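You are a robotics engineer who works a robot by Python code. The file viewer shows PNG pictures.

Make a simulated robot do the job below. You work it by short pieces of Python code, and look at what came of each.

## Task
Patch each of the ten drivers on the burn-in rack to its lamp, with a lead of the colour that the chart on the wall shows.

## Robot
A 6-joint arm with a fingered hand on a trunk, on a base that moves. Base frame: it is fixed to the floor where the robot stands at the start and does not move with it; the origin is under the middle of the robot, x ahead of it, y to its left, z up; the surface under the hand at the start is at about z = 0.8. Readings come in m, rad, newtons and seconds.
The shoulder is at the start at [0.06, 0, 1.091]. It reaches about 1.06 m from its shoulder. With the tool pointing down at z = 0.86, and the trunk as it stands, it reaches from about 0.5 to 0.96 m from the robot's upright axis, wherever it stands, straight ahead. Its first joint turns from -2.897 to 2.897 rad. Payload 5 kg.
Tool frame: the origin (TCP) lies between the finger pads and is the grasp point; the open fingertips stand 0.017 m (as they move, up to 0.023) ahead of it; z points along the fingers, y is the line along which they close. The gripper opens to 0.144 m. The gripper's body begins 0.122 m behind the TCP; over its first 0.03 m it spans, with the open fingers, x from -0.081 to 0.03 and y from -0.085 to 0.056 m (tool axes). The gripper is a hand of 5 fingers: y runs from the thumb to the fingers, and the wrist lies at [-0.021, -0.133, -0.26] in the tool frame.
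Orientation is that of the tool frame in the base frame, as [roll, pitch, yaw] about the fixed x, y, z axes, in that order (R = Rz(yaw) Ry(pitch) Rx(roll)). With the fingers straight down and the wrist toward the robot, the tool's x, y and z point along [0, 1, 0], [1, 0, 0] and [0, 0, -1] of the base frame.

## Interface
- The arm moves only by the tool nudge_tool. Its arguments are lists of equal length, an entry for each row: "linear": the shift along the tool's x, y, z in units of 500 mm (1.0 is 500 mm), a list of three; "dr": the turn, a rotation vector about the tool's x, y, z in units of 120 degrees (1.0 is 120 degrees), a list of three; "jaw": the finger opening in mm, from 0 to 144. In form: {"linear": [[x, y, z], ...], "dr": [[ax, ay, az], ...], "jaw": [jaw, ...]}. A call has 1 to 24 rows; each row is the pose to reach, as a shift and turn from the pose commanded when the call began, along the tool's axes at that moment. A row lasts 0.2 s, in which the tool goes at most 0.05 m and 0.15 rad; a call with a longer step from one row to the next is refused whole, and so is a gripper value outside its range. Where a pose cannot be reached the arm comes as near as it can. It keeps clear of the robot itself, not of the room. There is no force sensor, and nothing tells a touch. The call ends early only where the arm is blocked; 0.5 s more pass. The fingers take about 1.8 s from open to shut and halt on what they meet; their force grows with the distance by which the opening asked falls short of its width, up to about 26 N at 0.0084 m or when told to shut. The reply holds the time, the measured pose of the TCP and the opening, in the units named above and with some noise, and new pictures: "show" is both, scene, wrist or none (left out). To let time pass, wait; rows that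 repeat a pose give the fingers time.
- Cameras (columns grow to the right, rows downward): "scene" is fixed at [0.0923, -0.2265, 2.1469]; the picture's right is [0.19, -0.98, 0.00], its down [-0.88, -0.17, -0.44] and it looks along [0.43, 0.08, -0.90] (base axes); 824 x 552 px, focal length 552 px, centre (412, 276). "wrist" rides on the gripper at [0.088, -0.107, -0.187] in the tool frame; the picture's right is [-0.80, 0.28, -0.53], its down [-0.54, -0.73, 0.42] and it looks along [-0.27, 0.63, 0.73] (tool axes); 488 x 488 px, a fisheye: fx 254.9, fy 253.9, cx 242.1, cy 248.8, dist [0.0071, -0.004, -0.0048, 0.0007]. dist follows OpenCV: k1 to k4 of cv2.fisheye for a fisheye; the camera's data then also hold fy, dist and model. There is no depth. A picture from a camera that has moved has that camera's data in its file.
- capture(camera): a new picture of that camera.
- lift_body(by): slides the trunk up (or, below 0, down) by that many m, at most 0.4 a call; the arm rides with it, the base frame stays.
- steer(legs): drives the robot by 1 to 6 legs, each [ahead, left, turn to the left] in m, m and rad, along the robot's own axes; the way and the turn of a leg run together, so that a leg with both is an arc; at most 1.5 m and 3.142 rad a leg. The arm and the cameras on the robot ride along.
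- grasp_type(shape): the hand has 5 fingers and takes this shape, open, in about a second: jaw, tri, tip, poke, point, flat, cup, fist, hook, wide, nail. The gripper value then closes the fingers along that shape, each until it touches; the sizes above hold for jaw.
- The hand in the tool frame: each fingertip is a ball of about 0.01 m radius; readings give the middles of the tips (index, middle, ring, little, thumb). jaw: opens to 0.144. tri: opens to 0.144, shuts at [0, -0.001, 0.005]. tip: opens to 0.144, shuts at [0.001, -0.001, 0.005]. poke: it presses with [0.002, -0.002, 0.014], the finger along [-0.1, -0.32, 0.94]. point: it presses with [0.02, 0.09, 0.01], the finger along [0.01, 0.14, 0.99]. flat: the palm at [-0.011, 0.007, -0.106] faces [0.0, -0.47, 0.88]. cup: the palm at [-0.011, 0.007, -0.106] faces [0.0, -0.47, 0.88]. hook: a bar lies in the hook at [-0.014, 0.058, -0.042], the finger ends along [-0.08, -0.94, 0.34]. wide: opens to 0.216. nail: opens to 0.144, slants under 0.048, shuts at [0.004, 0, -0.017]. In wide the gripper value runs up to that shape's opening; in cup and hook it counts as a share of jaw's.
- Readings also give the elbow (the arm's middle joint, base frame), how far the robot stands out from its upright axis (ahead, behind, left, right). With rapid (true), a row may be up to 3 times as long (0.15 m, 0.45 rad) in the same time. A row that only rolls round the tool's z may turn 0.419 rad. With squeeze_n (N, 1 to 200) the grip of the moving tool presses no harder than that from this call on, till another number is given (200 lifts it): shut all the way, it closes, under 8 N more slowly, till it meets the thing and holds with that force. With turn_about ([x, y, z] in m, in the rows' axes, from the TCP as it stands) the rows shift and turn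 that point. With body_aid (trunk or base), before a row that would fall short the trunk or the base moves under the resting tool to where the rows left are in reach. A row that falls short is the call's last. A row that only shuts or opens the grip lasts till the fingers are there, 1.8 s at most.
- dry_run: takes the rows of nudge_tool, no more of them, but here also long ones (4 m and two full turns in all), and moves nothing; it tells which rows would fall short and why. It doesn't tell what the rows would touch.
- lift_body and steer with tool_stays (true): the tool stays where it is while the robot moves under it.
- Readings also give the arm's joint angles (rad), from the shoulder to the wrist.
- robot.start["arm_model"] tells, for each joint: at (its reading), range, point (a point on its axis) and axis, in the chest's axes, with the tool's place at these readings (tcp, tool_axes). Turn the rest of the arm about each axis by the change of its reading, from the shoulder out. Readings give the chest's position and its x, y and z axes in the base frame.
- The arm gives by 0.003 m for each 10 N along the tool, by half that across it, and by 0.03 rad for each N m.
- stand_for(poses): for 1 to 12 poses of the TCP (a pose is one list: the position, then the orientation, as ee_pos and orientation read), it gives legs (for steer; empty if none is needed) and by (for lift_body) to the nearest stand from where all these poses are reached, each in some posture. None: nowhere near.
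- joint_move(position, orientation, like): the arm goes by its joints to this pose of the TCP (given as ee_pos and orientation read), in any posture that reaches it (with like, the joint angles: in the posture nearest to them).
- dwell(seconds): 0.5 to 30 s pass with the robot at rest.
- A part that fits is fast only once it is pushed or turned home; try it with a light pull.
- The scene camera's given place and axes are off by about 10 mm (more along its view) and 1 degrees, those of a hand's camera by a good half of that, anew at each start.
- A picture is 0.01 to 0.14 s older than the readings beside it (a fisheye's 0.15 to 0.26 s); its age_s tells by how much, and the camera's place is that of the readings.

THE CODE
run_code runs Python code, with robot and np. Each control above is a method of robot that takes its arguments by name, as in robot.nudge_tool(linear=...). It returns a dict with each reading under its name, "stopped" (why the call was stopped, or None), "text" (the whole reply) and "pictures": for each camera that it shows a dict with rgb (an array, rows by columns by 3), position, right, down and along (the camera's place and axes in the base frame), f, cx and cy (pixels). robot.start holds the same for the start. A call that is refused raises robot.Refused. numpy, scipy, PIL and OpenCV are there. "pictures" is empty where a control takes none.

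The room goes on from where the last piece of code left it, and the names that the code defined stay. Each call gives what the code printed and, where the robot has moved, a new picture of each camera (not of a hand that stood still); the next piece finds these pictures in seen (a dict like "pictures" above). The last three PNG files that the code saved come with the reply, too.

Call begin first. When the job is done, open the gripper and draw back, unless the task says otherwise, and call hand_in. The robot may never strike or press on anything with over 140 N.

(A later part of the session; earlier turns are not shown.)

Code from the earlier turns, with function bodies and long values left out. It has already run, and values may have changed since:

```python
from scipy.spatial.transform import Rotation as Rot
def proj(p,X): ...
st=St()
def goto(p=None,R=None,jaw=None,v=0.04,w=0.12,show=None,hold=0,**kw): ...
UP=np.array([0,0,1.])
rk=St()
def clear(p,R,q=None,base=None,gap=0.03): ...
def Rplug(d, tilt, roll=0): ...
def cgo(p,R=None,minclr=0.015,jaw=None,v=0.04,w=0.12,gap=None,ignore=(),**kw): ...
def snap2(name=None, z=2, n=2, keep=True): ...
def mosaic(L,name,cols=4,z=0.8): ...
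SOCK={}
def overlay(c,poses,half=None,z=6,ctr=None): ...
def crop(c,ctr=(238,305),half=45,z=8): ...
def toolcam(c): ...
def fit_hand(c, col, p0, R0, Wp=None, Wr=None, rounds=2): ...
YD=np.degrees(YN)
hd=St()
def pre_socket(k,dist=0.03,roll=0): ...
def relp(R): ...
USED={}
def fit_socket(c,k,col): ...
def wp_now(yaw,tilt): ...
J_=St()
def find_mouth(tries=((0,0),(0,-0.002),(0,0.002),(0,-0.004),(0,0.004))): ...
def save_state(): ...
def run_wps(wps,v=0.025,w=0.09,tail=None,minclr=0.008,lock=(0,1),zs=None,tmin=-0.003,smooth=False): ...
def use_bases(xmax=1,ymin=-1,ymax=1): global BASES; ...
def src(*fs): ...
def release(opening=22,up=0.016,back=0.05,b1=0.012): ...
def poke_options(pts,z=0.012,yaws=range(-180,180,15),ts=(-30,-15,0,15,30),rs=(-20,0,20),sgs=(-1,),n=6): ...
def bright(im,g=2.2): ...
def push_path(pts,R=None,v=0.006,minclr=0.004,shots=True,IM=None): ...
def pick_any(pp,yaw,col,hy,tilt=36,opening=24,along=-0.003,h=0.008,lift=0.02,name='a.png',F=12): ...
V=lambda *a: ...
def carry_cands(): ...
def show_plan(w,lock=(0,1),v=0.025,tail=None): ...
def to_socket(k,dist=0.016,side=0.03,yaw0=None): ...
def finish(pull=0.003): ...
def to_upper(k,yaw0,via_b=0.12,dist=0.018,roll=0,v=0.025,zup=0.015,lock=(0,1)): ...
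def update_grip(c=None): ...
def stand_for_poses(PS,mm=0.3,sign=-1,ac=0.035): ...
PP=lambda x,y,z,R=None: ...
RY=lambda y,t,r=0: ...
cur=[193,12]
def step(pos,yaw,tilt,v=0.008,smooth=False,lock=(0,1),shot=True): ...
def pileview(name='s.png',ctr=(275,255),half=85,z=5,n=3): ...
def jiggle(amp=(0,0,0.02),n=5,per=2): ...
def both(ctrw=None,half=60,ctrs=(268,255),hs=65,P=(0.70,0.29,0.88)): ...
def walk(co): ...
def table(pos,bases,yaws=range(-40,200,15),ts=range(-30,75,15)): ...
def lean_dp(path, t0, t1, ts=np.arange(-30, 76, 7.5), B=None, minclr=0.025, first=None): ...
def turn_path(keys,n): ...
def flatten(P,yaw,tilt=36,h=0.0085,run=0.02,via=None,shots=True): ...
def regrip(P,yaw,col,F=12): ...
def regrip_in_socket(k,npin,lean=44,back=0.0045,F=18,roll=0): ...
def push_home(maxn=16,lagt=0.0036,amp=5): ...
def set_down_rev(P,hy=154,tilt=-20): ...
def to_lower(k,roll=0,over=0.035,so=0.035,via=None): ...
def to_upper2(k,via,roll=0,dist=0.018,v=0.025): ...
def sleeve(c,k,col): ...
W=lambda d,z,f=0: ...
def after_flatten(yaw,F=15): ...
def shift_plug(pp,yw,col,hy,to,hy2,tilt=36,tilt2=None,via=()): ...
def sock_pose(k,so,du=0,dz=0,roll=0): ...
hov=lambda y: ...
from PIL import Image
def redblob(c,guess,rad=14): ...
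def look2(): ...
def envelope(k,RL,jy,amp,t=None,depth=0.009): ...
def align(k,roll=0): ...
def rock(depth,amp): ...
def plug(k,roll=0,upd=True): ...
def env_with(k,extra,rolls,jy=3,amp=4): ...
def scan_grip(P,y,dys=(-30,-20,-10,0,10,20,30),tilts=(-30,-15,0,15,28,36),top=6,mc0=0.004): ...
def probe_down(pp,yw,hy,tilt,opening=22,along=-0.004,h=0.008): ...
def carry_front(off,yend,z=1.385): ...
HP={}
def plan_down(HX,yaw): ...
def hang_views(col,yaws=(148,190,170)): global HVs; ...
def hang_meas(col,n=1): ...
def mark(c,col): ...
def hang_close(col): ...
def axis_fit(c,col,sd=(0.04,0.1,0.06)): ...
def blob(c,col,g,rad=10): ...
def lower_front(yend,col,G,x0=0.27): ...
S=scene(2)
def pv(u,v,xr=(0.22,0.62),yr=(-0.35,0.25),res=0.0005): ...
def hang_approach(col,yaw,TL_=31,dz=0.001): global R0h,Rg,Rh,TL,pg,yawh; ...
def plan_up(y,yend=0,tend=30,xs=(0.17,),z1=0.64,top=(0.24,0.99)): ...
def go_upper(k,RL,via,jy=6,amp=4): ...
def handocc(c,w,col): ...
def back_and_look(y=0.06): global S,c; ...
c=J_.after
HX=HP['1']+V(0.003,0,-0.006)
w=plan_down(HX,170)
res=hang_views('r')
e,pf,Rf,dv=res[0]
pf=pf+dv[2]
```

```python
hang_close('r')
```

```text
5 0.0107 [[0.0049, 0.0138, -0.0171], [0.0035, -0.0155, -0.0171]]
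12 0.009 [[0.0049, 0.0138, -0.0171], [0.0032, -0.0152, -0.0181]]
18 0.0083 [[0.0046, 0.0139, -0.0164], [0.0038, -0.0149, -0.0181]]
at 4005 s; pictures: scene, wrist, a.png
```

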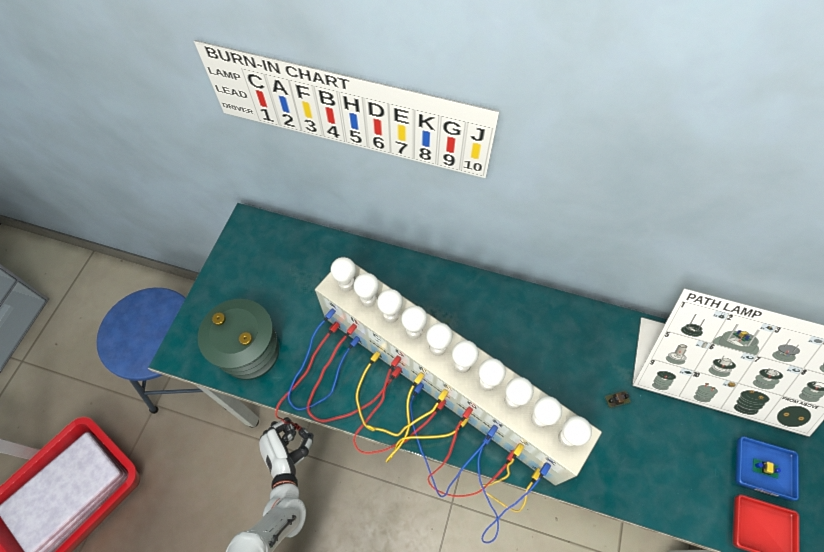

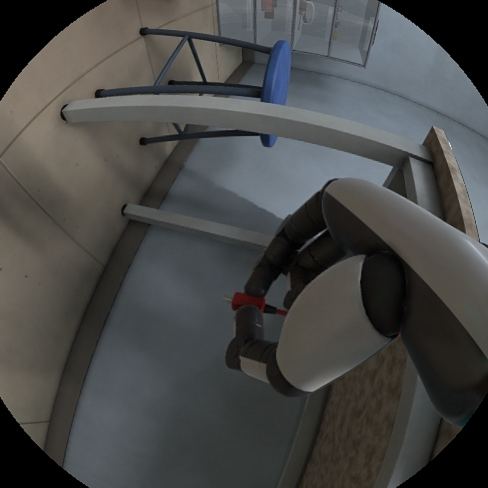

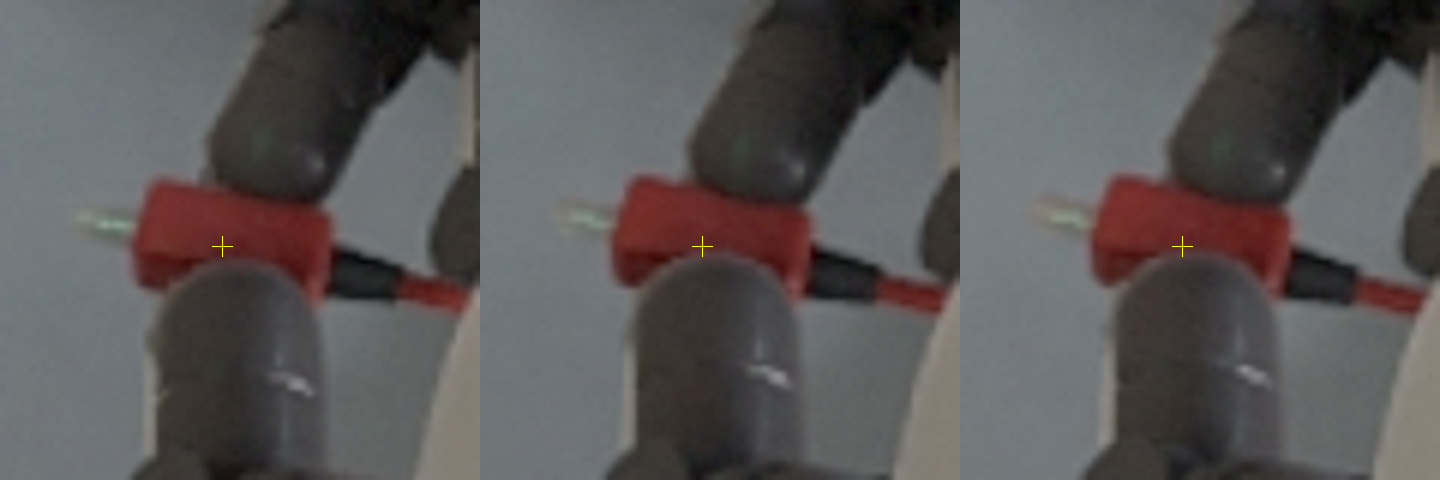

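```python
hd.p=np.array([0.0065,-0.0015,-0.012])
w=plan_up(0.12,z1=0.64); run_wps(w,v=0.018,minclr=0.02); cur[:]=[0,30]
robot.dwell(seconds=0.8)
c=snap2(n=2); print(c['gap']); fit=axis_fit(c,'r'); print(fit); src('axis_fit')
```

```text
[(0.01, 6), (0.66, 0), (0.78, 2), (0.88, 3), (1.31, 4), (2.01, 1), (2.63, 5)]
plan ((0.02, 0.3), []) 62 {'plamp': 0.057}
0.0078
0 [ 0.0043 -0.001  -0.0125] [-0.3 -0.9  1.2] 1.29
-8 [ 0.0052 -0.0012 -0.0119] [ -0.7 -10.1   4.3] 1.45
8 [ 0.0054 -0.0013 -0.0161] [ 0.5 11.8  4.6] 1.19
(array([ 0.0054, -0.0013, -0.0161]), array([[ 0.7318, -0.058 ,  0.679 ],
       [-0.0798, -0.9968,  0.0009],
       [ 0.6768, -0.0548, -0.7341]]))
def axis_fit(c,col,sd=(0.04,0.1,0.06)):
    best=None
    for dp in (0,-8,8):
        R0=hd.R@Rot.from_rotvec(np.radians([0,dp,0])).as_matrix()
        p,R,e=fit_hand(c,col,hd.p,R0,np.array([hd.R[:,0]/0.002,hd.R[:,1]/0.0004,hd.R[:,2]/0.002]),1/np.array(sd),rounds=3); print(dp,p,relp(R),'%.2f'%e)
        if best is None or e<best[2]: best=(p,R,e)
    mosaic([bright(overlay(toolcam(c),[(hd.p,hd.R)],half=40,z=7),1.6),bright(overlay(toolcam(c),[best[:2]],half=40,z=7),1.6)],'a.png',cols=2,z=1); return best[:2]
at 4022 s; pictures: scene, wrist, a.png
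```

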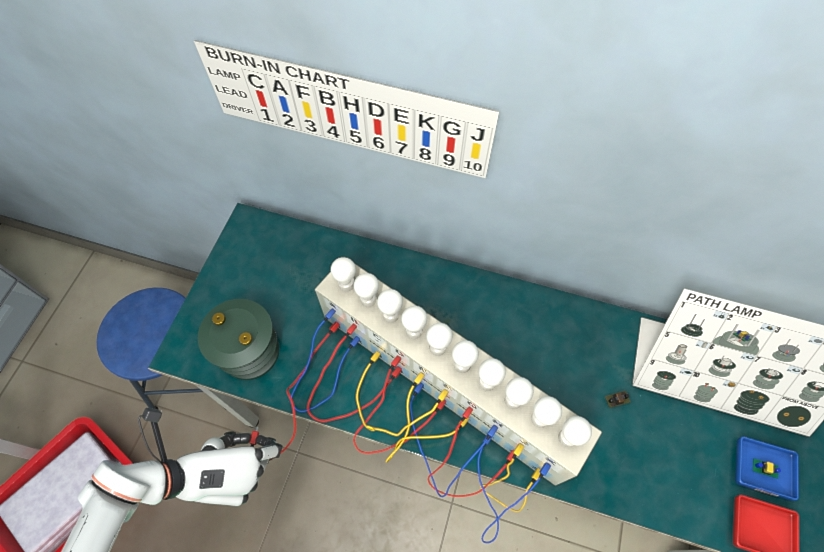

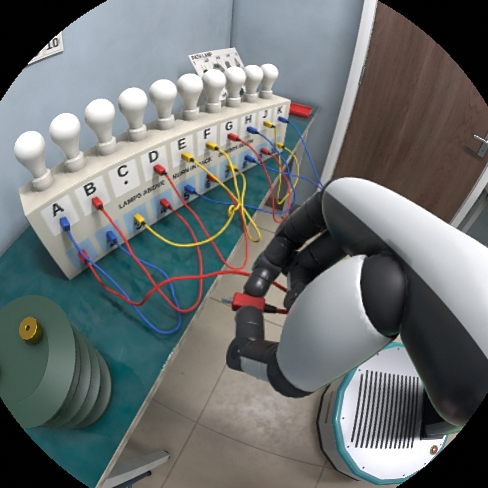

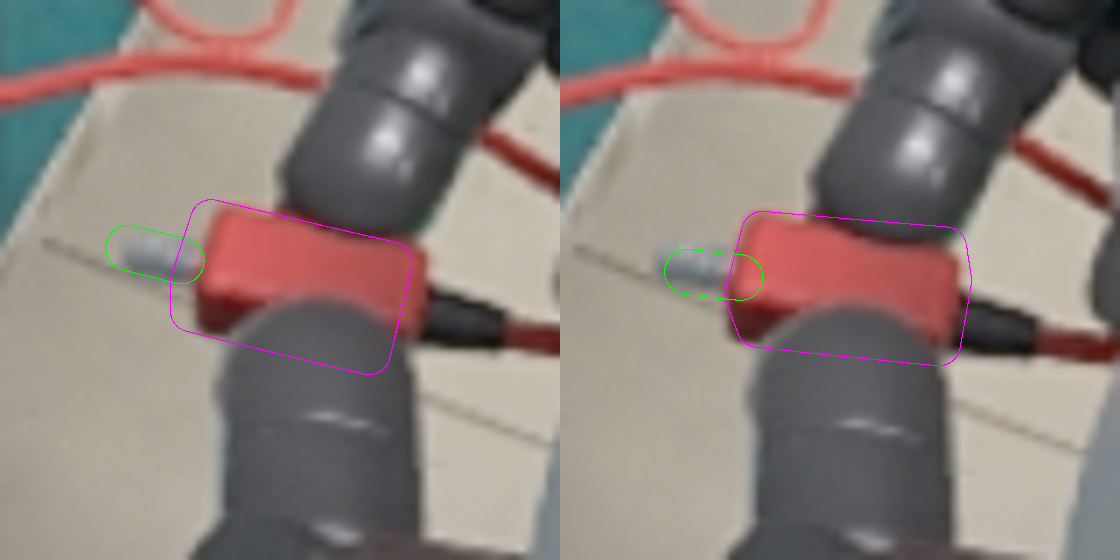

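```python
Rs=[]
for dp,dy in ((0,0),(0,2),(2,2),(-2,2)):
    R0=hd.R@Rot.from_rotvec(np.radians([0,dp,dy])).as_matrix()
    p,R,e=fit_hand(c,'r',V(0.0043,-0.001,-0.0125),R0,np.array([hd.R[:,0]/0.002,hd.R[:,1]/0.0004,hd.R[:,2]/0.002]),1/np.array((0.02,0.02,0.03)),rounds=3); print(p,relp(R),e); Rs.append((p,R))
mosaic([bright(overlay(toolcam(c),[x],half=40,z=7),1.4) for x in Rs],'a.png',cols=2,z=1)
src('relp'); print(hd.tilt)
```

```text
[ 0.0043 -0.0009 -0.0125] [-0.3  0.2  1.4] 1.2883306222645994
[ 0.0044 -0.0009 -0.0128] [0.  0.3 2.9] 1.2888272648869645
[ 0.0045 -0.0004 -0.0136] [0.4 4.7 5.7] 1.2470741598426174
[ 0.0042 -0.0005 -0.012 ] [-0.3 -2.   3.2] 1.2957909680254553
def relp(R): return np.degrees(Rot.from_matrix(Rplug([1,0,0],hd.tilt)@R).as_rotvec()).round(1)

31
at 4022 s; pictures: a.png
```

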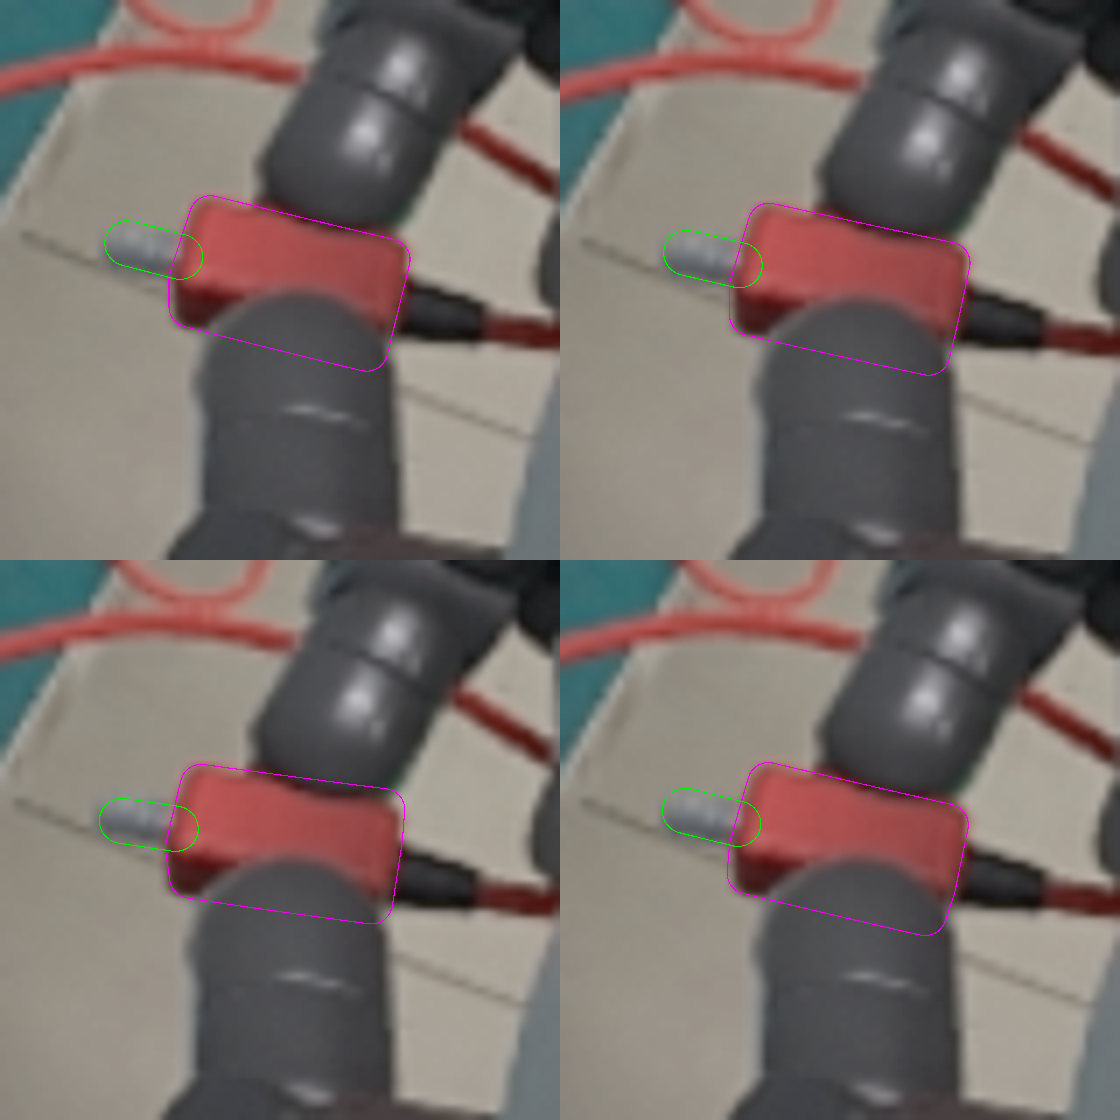

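```python
hd.p=Rs[1][0].copy(); hd.tilt=31; t=31
hd.R=Rplug([1,0,0],t).T@Rot.from_rotvec(np.radians([0,0,3])).as_matrix()
use_bases(xmax=-0.1)
fit=go_upper('C',0,[(V(0.33,0.08,1.02),-8,t),(V(0.42,-0.03,1.01),-20,t)])
print(fit)
```

```text
{'rack': 0.002, 'lamps': 0.028, 'plugs': 0.008}
stand [-0.2   0.15  0.    1.16] 0.3
{'table': 0.126, 'rack': 0.036, 'lamps': 0.062, 'plamp': 0.101, 'wall': 0.326, 'sheet': 0.637, 'plugs': 0.017}
plan ((1.08, 0.12), []) 17 {}
  tool moved by [0.0005 0.0014 0.0015] base [-0.2     0.1485  0.0008  1.1572]
plan ((0.0, 0.3), []) 13 {'rack': 0.036, 'plugs': 0.017}
0 [ 0.0036 -0.001  -0.0103] [10.5  1.8 11.1] 1.07
-8 [ 0.0043 -0.0009 -0.011 ] [ 1.9 -2.3  8.7] 1.19
8 [ 0.0045 -0.001  -0.0129] [3.4 7.  9.5] 1.15
(array([ 0.0036, -0.001 , -0.0103]), array([[ 0.8338, -0.0665,  0.5481],
       [-0.1944, -0.9645,  0.1786],
       [ 0.5168, -0.2554, -0.8171]]))
at 4039 s; pictures: scene, wrist, a.png
```

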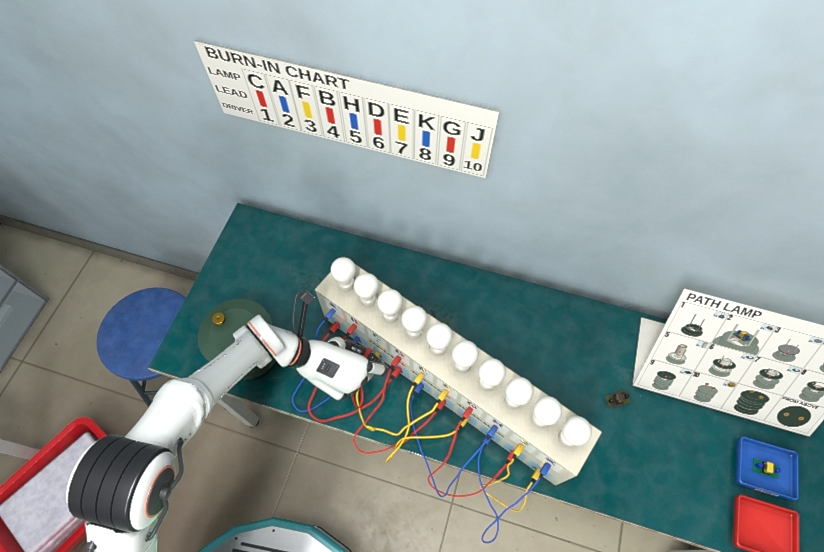

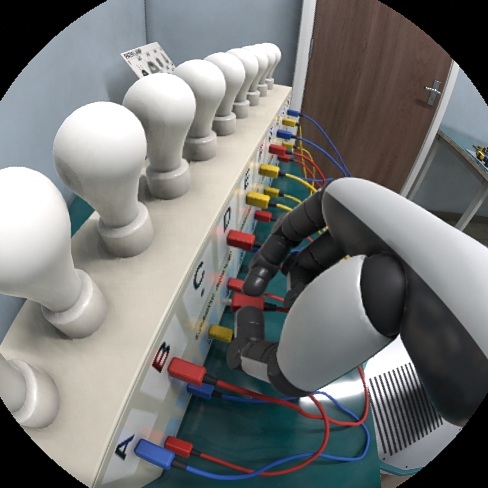

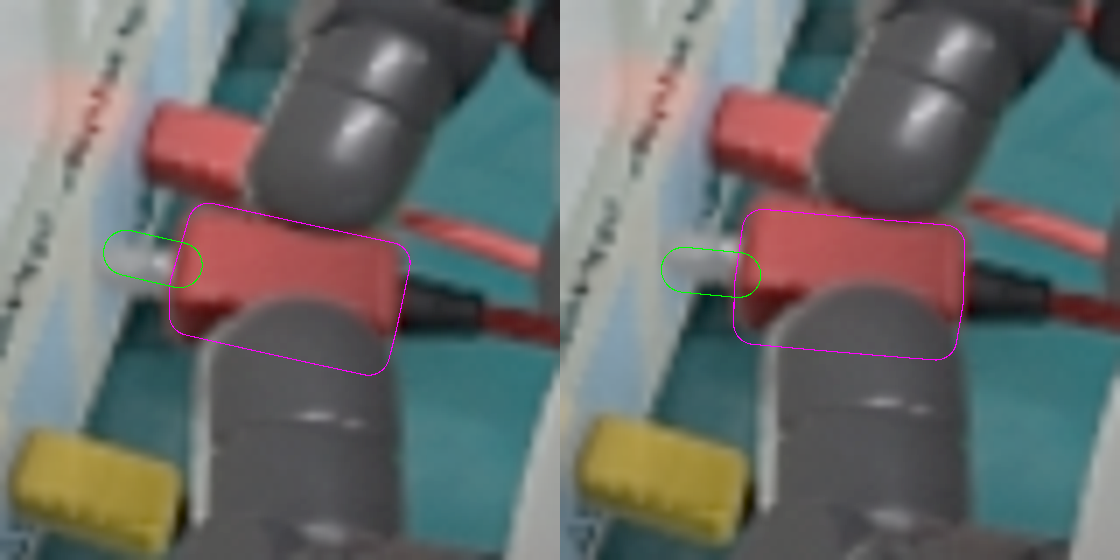

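```python
hd0=(hd.p.copy(),hd.R.copy())
cl=clear(*pre_socket('C',-0.009,0),gap=0.01); print({a:b for a,b in cl.items() if b<0.04})
c=align('C',0); print(hd.p,relp(hd.R),J_.yaw,J_.o)
mosaic(J_.ims,'a.png',cols=2,z=1.6)
```

```text
{'rack': 0.007, 'lamps': 0.033, 'plugs': 0.012}
few dots 1
C pin(u,n,z) [ -0.6 -19.3   0.4] yaw,pitch [-5.2 -0.2] slip 0.7 fit 1.18 dots 0 lag -0.2
few dots 1
C pin(u,n,z) [ -0.1 -10.7   1. ] yaw,pitch [-5.1  0.1] slip 0.5 fit 0.88 dots 0 lag -1.7
few dots 0
C pin(u,n,z) [ 0.  -6.8 -0.8] yaw,pitch [-4.5 -0.1] slip 0.4 fit 0.82 dots 0 lag -0.0
[ 0.0049 -0.0014 -0.0124] [0.6 0.2 5.1] 5.150709507516179 [ 0.0001 -0.0002  0.    ]
at 4043 s; pictures: scene, wrist, a.png
```

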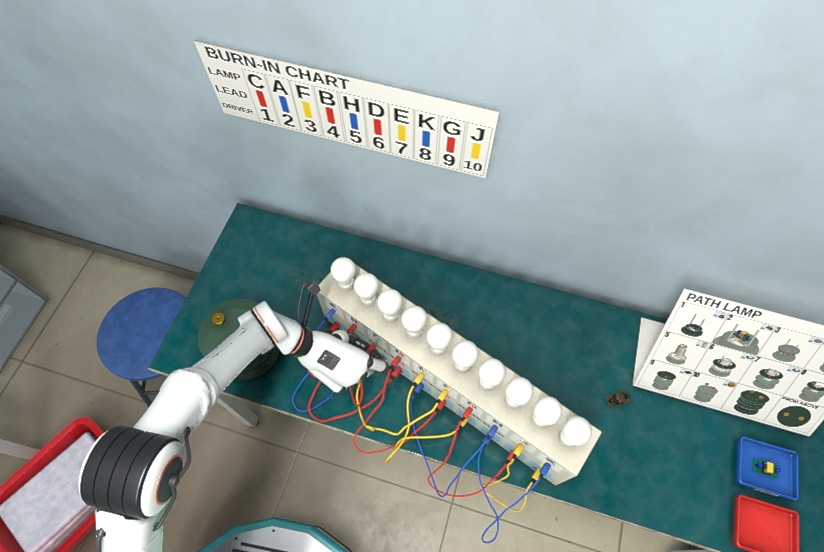

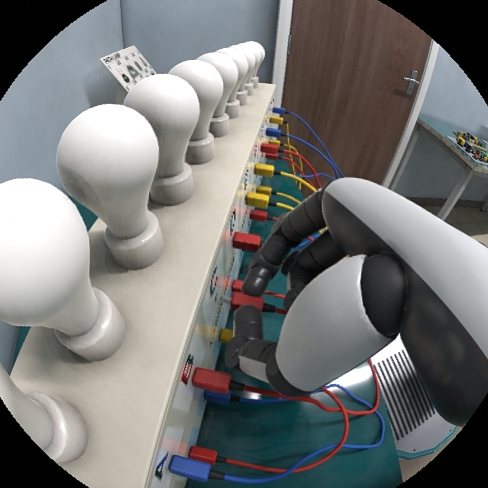

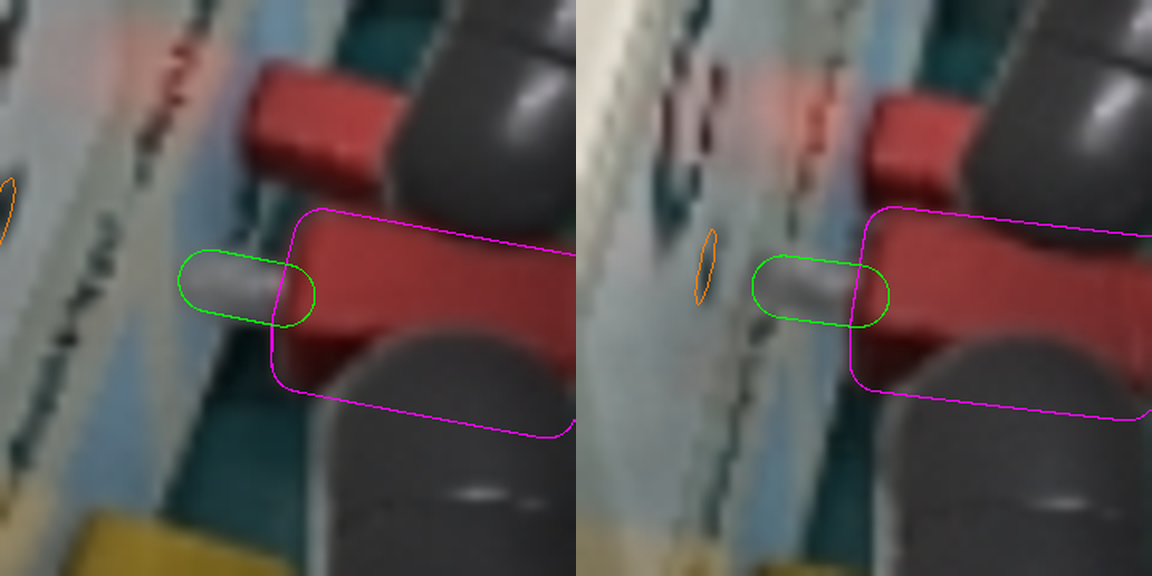

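```python
ok=find_mouth(); print('mouth',ok)
if ok: print(finish())
else: mosaic(J_.ims,'a.png',cols=3,z=1)
```

```text
(0, 0) few dots 0
C pin(u,n,z) [-0.5  0.   0.4] yaw,pitch [-5.7 -0.2] slip 0.1 fit 0.79 dots 0 lag 1.7
mouth True
  d 4.0 gap 7.2 few dots 0
C pin(u,n,z) [-0.4  1.6  0. ] yaw,pitch [-0.6  0.1] slip -0.9 fit 0.89 dots 0 lag 1.9
  d 5.6 gap 6.5 few dots 0
C pin(u,n,z) [0.2 3.3 0.6] yaw,pitch [-0.6 -0.2] slip -1.3 fit 0.77 dots 0 lag 1.5
  d 7.2 gap 6.6 few dots 0
C pin(u,n,z) [0.5 5.2 0.5] yaw,pitch [ 0.1 -0.2] slip -1.2 fit 0.84 dots 0 lag 1.0
  d 8.4 gap 6.8 few dots 0
C pin(u,n,z) [-0.7  6.2  0.9] yaw,pitch [-1.1  0. ] slip -1.1 fit 1.46 dots 0 lag 1.4
  d 9.6 gap 7.1 few dots 0
C pin(u,n,z) [-0.4  7.9  0.5] yaw,pitch [-1.5  0. ] slip -1.1 fit 2.08 dots 0 lag 0.8
  d 10.8 gap 7.0 few dots 0
C pin(u,n,z) [0.3 8.3 0.5] yaw,pitch [0.2 0.2] slip -1.5 fit 2.01 dots 0 lag 1.7
  d 12.0 gap 7.1 few dots 0
C pin(u,n,z) [0.9 8.1 0.6] yaw,pitch [1.3 0.2] slip -2.2 fit 2.12 dots 0 lag 2.4
pull few dots 0
C pin(u,n,z) [0.7 6.1 0.2] yaw,pitch [0.4 0. ] slip -0.7 fit 1.91 dots 0 lag -2.5
came back on the pull
False
at 4076 s; pictures: scene, wrist, a.png
```

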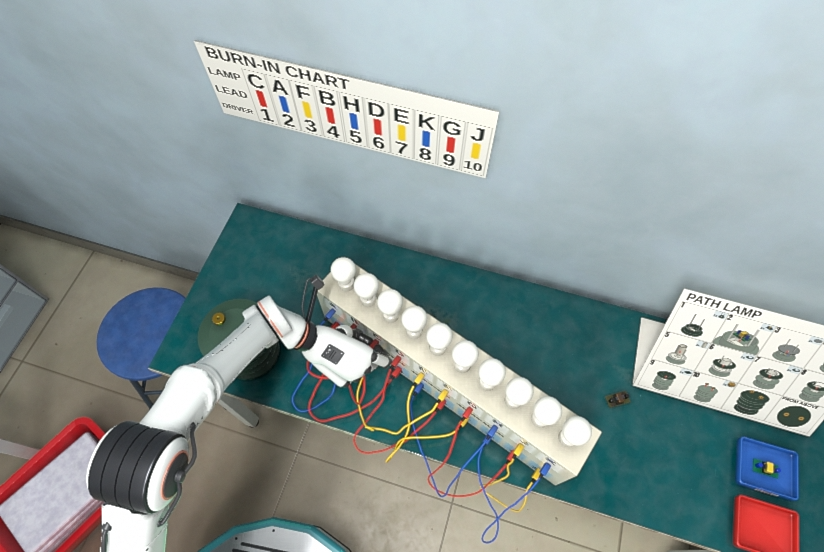

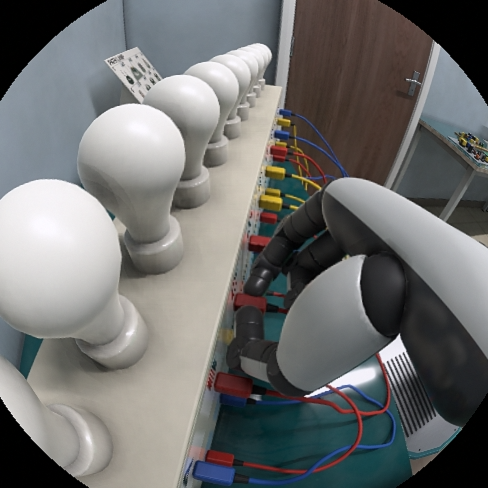

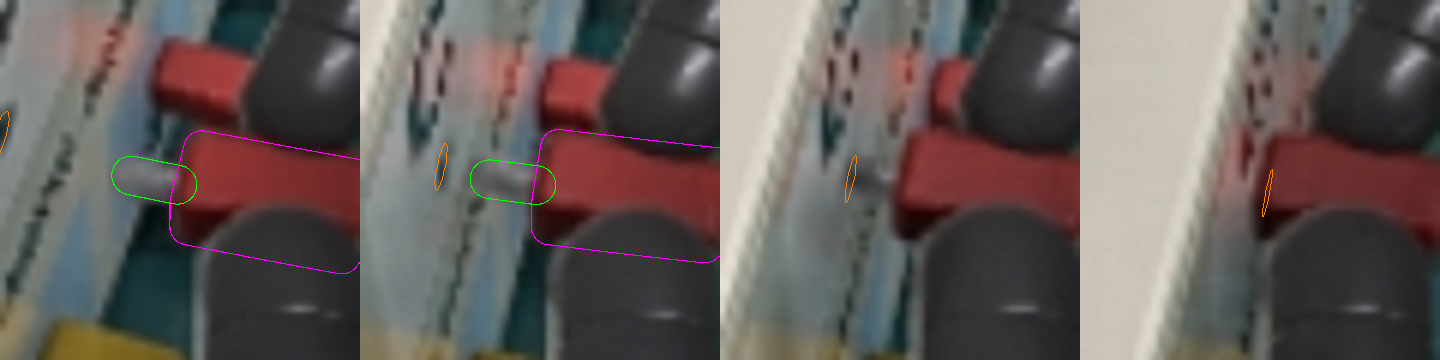

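```python
g=release(); c=J_.after; save_state()
x,y=proj(c,SOCK['C']-rk.n*0.013).astype(int)
mosaic([bright(crop(c,(x,y),half=30,z=8),1.3),bright(J_.ims[-1],1.3)],'a.png',cols=2,z=1)
```

```text
{'rack': 0.018, 'plugs': 0.017}
few dots 0
C gap to face 0.6 mm roll,pitch,yaw [-1.7 -1.6  0.2] fit 0.81 dots 0
Traceback (most recent call last):
  File "code354", line 3, in <module>
    mosaic([bright(crop(c,(x,y),half=30,z=8),1.3),bright(J_.ims[-1],1.3)],'a.png',cols=2,z=1)
    ~~~~~~^^^^^^^^^^^^^^^^^^^^^^^^^^^^^^^^^^^^^^^^^^^^^^^^^^^^^^^^^^^^^^^^^^^^^^^^^^^^^^^^^^^
  File "code18", line 26, in mosaic
    Image.fromarray(np.vstack([np.hstack(ims[i:i+cols]) for i in range(0,len(ims),cols)])).save(name)
                               ~~~~~~~~~^^^^^^^^^^^^^^^
ValueError: all the input array dimensions except for the concatenation axis must match exactly, but along dimension 0, the array at index 0 has size 480 and the array at index 1 has size 360
at 4082 s; pictures: scene, wrist
```

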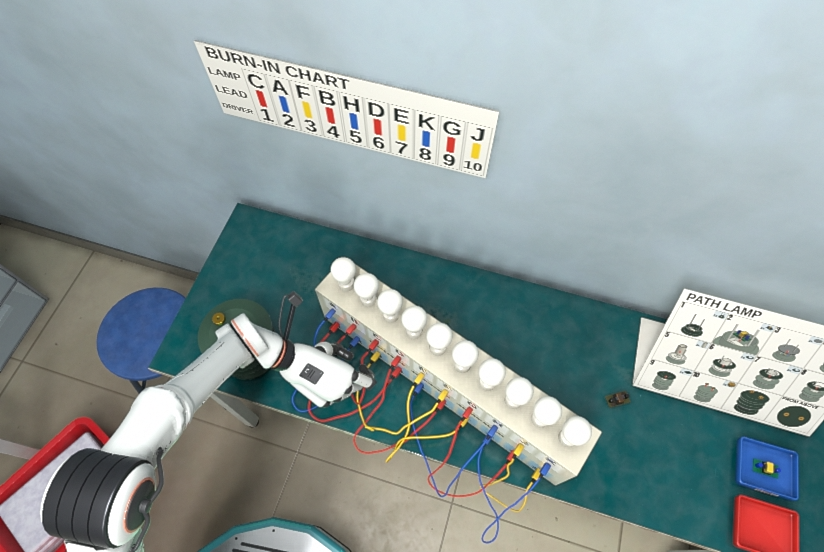

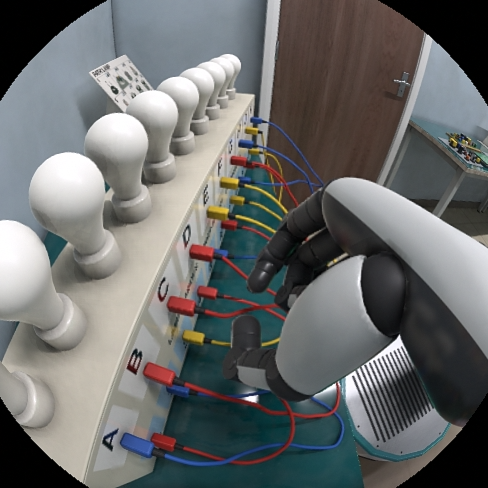

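```python
from PIL import ImageDraw
def lab(im,t):
    I=Image.fromarray(np.ascontiguousarray(im)); ImageDraw.Draw(I).text((4,4),t,fill=(255,0,255),font_size=22); return np.array(I)
def look_at(keys,c,half=22,z=8,name='a.png',cols=4):
    ims=[]
    for k in keys:
        x,y=proj(c,SOCK[k]-rk.n*0.010).astype(int)
        try: ps_,g_=fit_socket(c,k,USED[k])
        except Exception as ex: print(k,ex); g_=np.nan
        ims.append(lab(bright(crop(c,(x,y),half=half,z=z),1.3),'%s %.1f'%(k,g_*1000)))
    while len(ims)%cols: ims.append(np.zeros_like(ims[0]))
    mosaic(ims,name,cols=cols,z=1)
c=snap2(n=3)
look_at(['A','B','C','D','1','2','3','4'],c)
print(USED, st.p, cur)
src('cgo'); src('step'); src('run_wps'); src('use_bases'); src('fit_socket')
```

```text
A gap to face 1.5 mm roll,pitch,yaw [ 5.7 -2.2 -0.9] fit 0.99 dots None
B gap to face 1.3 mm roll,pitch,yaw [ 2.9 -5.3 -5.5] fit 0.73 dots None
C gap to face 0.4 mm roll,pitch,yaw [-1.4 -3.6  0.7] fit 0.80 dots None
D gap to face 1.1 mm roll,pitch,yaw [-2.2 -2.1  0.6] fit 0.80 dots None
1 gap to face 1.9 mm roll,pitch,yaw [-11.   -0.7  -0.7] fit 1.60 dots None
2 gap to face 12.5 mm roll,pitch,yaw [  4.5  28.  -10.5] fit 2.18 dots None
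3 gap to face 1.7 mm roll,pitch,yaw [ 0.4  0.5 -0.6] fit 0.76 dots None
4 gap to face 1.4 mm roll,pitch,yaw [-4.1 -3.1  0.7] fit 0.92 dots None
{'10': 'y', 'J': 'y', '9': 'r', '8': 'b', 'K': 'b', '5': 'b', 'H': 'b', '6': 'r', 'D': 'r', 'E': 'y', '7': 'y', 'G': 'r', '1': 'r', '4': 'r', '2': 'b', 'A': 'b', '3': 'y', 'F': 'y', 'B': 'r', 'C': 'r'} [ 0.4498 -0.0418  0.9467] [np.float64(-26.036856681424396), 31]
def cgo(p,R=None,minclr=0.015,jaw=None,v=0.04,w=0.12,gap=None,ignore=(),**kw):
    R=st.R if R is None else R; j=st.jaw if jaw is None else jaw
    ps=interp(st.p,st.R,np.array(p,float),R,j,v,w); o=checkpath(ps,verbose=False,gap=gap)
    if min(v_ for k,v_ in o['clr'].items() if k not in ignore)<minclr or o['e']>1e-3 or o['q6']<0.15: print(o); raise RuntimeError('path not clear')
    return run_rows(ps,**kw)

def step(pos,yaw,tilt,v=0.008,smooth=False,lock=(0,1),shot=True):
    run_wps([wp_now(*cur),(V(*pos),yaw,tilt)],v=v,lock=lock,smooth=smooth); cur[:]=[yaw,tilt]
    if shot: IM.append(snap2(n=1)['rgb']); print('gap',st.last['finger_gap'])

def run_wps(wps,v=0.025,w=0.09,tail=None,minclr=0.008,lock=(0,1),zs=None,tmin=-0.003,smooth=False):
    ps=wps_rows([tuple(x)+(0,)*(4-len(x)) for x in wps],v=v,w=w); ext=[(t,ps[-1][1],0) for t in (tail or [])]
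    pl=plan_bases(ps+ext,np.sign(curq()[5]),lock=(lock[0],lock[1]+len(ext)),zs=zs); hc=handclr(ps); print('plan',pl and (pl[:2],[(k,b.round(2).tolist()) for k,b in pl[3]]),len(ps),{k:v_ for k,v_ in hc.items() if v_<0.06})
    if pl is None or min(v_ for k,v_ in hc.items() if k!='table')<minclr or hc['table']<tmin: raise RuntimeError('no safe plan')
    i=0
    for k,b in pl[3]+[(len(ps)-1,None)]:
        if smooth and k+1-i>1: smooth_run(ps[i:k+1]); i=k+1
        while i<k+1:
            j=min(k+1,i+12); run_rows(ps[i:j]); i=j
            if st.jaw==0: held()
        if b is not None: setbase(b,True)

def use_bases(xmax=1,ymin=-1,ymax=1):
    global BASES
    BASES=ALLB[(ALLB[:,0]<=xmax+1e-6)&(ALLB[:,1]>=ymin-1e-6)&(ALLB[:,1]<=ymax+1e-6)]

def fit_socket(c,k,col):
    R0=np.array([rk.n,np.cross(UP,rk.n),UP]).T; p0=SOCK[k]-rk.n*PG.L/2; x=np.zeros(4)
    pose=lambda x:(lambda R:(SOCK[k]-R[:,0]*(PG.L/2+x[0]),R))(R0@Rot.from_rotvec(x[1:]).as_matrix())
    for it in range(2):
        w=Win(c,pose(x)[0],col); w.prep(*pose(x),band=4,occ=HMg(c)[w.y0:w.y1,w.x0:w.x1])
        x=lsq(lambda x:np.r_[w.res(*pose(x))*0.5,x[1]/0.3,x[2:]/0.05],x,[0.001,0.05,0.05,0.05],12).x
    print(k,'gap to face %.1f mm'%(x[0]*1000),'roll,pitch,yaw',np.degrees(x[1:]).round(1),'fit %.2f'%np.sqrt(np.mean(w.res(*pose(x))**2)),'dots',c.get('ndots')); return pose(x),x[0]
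at 4084 s; pictures: scene, wrist, a.png
```

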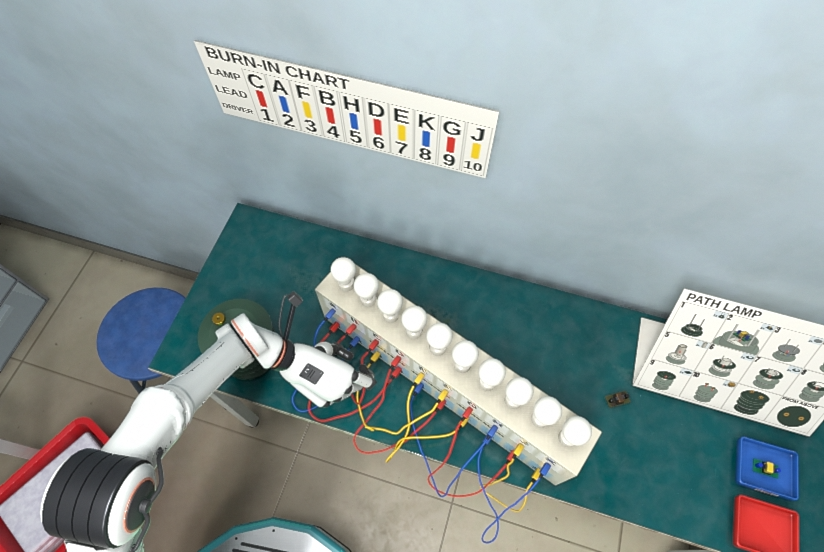

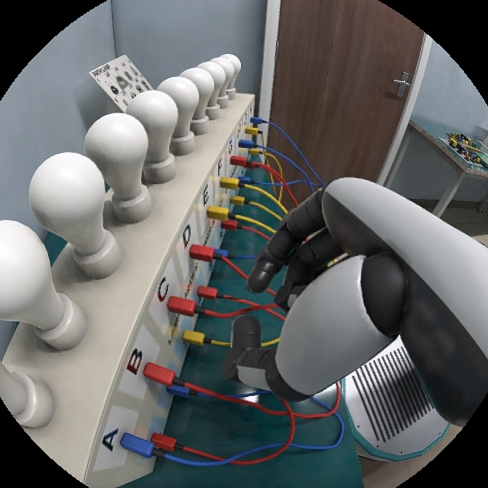

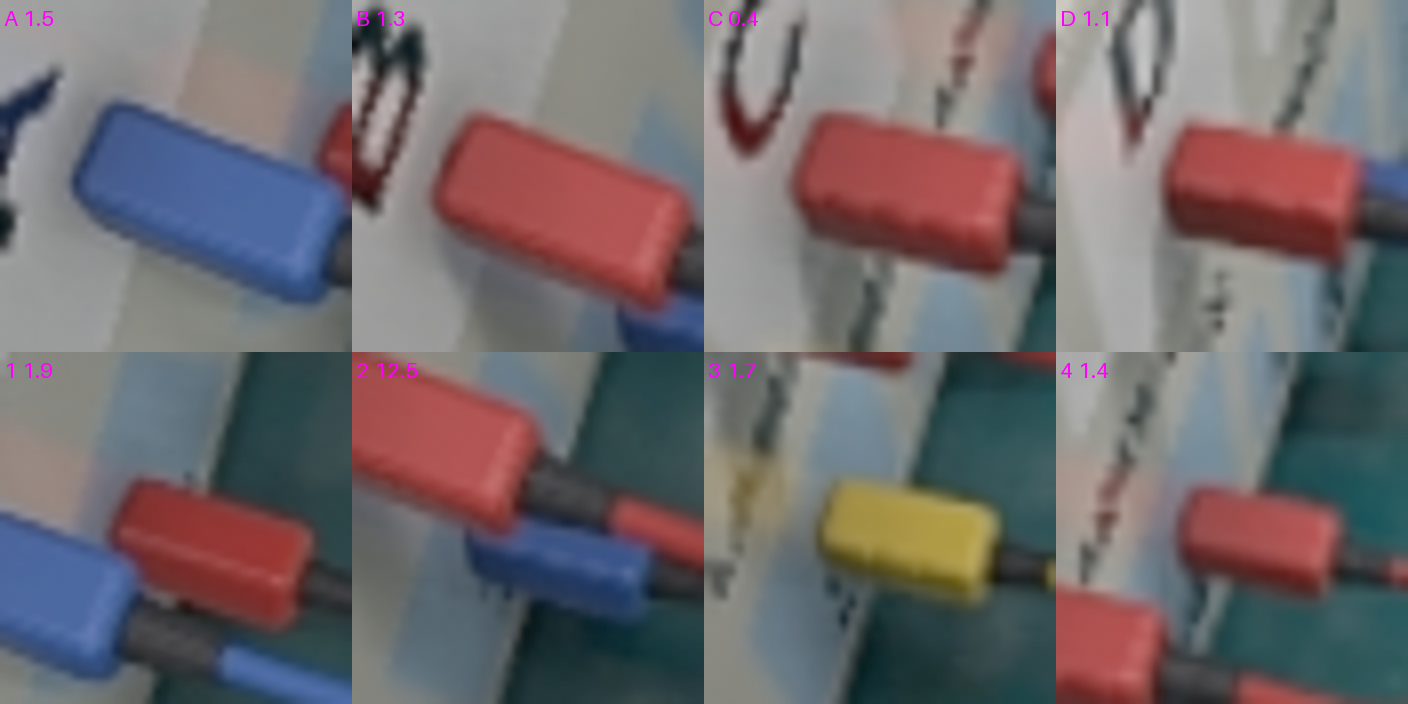

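```python
for t in (31,22,15):
    for k in ('C','E','G','K'):
        p=SOCK[k]-rk.n*0.065+UP*0.07; R=RY(YD,t,0)
        cam=p+R@V(0.088,-0.107,-0.187)
        print(t,k,p,'cam n %.3f u %.3f z %.3f'%((cam-SOCK[k])@rk.n,(cam-SOCK[k])@rk.u,cam[2]),{a:b for a,b in clear(p,R,gap=0.022).items() if b<0.08})
print(SOCK)
```

```text
31 C [ 0.4559 -0.0429  1.0017] cam n -0.086 u -0.107 z 1.207 {'rack': 0.074}
31 E [ 0.3979 -0.1616  1.0017] cam n -0.086 u -0.107 z 1.207 {'rack': 0.074}
31 G [ 0.3399 -0.2803  1.0017] cam n -0.086 u -0.107 z 1.207 {'rack': 0.074}
31 K [ 0.2529 -0.4583  1.0017] cam n -0.086 u -0.107 z 1.207 {'rack': 0.074}
22 C [ 0.4559 -0.0429  1.0017] cam n -0.053 u -0.107 z 1.208 {'rack': 0.073}
22 E [ 0.3979 -0.1616  1.0017] cam n -0.053 u -0.107 z 1.208 {'rack': 0.073}
22 G [ 0.3399 -0.2803  1.0017] cam n -0.053 u -0.107 z 1.208 {'rack': 0.073}
22 K [ 0.2529 -0.4583  1.0017] cam n -0.053 u -0.107 z 1.208 {'rack': 0.073}
15 C [ 0.4559 -0.0429  1.0017] cam n -0.028 u -0.107 z 1.205 {'rack': 0.071}
15 E [ 0.3979 -0.1616  1.0017] cam n -0.028 u -0.107 z 1.205 {'rack': 0.071}
15 G [ 0.3399 -0.2803  1.0017] cam n -0.028 u -0.107 z 1.205 {'rack': 0.071}
15 K [ 0.2529 -0.4583  1.0017] cam n -0.028 u -0.107 z 1.205 {'rack': 0.071}
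{'A': array([0.5723, 0.0473, 0.9317]), '1': array([0.5723, 0.0473, 0.8478]), 'B': array([ 0.5433, -0.0121,  0.9317]), '2': array([ 0.5433, -0.0121,  0.8478]), 'C': array([ 0.5143, -0.0714,  0.9317]), '3': array([ 0.5143, -0.0714,  0.8478]), 'D': array([ 0.4853, -0.1308,  0.9317]), '4': array([ 0.4853, -0.1308,  0.8478]), 'E': array([ 0.4563, -0.1901,  0.9317]), '5': array([ 0.4563, -0.1901,  0.8478]), 'F': array([ 0.4273, -0.2495,  0.9317]), '6': array([ 0.4273, -0.2495,  0.8478]), 'G': array([ 0.3983, -0.3088,  0.9317]), '7': array([ 0.3983, -0.3088,  0.8478]), 'H': array([ 0.3693, -0.3682,  0.9317]), '8': array([ 0.3693, -0.3682,  0.8478]), 'J': array([ 0.3403, -0.4275,  0.9317]), '9': array([ 0.3403, -0.4275,  0.8478]), 'K': array([ 0.3113, -0.4869,  0.9317]), '10': array([ 0.3113, -0.4869,  0.8478])}
at 4084 s; pictures: none, as the robot has not moved
```

```python
VW={}
def vpos(k): return SOCK[k]-rk.n*0.062+UP*0.06
use_bases(xmax=-0.1)
cgo(st.p+UP*0.05,minclr=0.015,v=0.015); cur[:]=[YD,31]
for k in ('B','D','F'):
    run_wps([wp_now(*cur),(vpos(k),YD,15)],v=0.02,minclr=0.025); cur[:]=[YD,15]; robot.dwell(seconds=0.8); VW[k]=snap2(n=3)
mosaic([bright(VW[k]['rgb'],1.2) for k in ('B','D','F')],'a.png',cols=3,z=1.35)
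```

```text
plan ((1.75, 0.2), [(0, [-0.1, 0.25, 0.0, 1.16])]) 4 {}
  tool moved by [-0.0006 -0.0034  0.0004] base [-0.1013  0.2472 -0.0024  1.1578]
plan ((0.07, 0.3), []) 7 {}
plan ((0.02, 0.3), []) 7 {}
at 4100 s; pictures: scene, wrist, a.png
```

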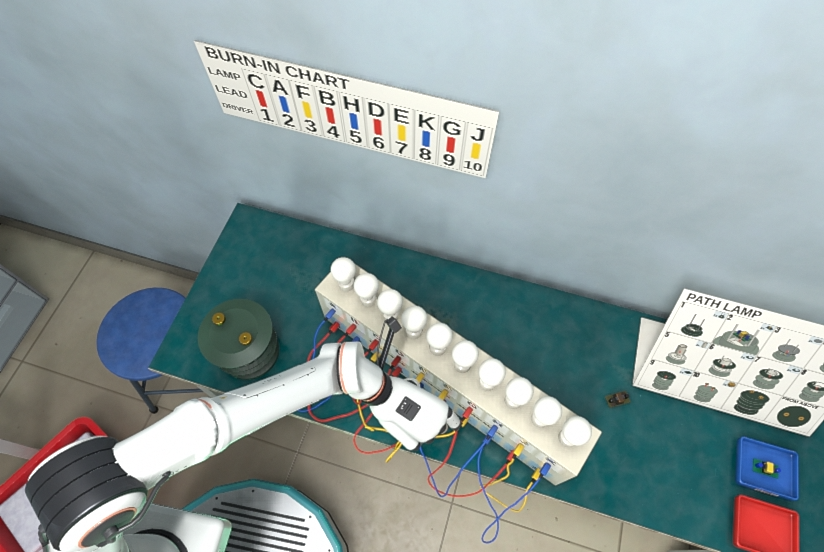

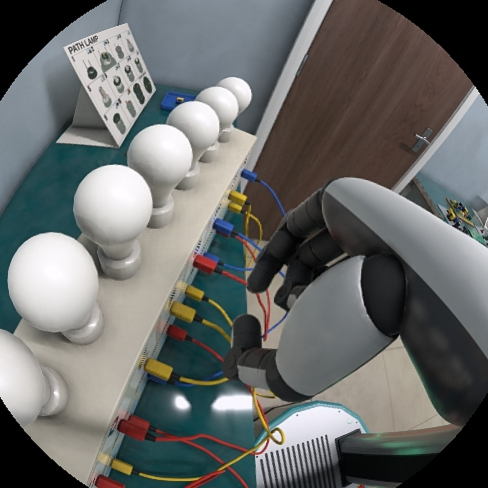

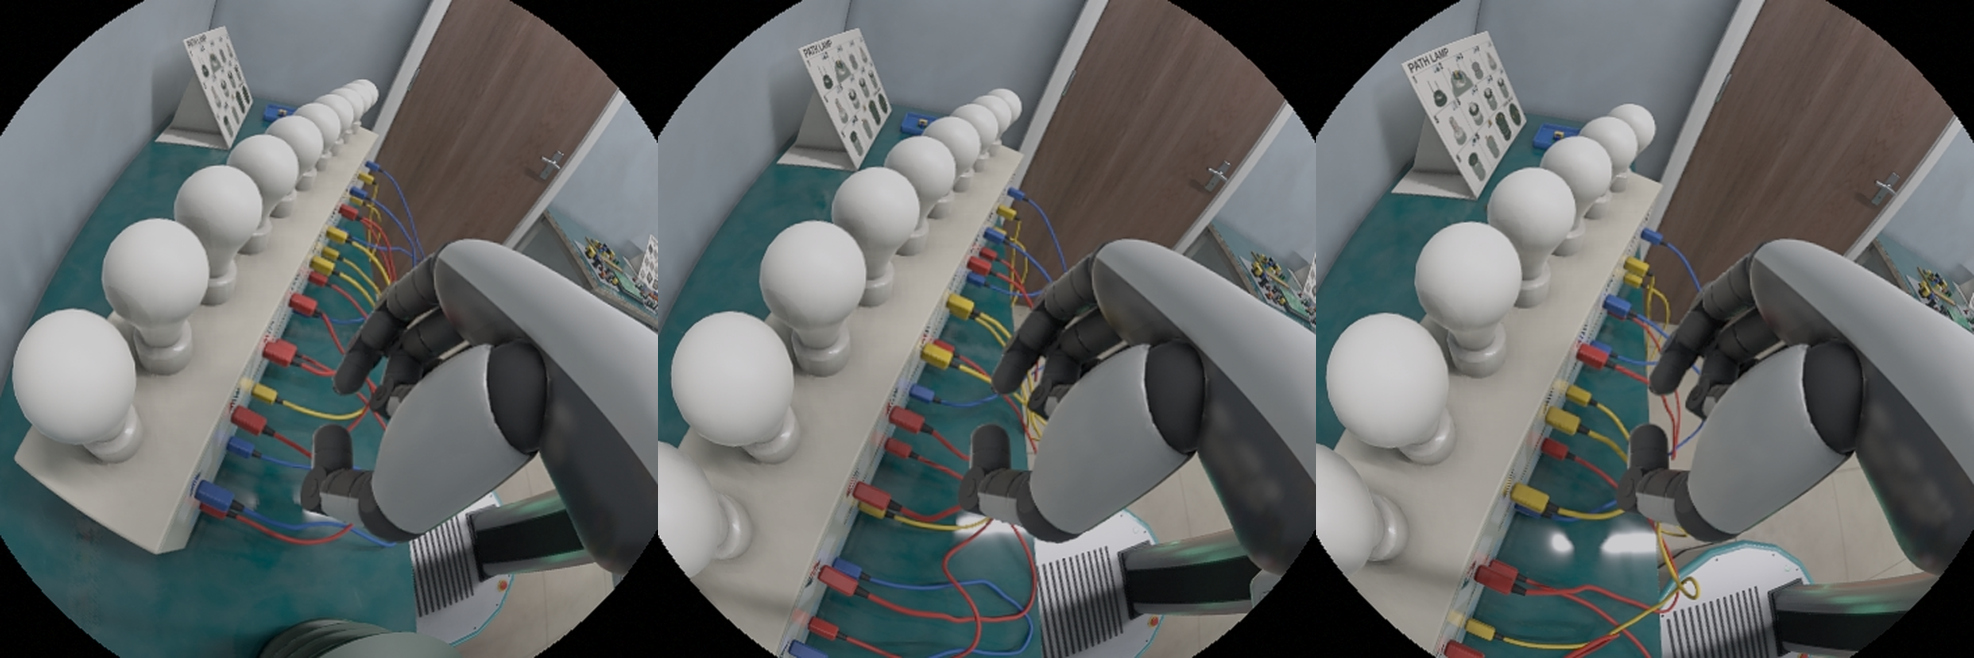

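```python
for k in ('G','H','J','K'):
    run_wps([wp_now(*cur),(vpos(k),YD,15)],v=0.02,minclr=0.025); cur[:]=[YD,15]; robot.dwell(seconds=0.8); VW[k]=snap2(n=3)
mosaic([bright(VW[k]['rgb'],1.2) for k in ('G','H','J','K')],'a.png',cols=2,z=1.5)
```

```text
plan ((0.0, 0.3), []) 4 {}
plan ((0.0, 0.3), []) 4 {}
plan ((0.01, 0.3), []) 4 {}
plan ((0.53, 0.2), []) 4 {}
at 4115 s; pictures: scene, wrist, a.png
```

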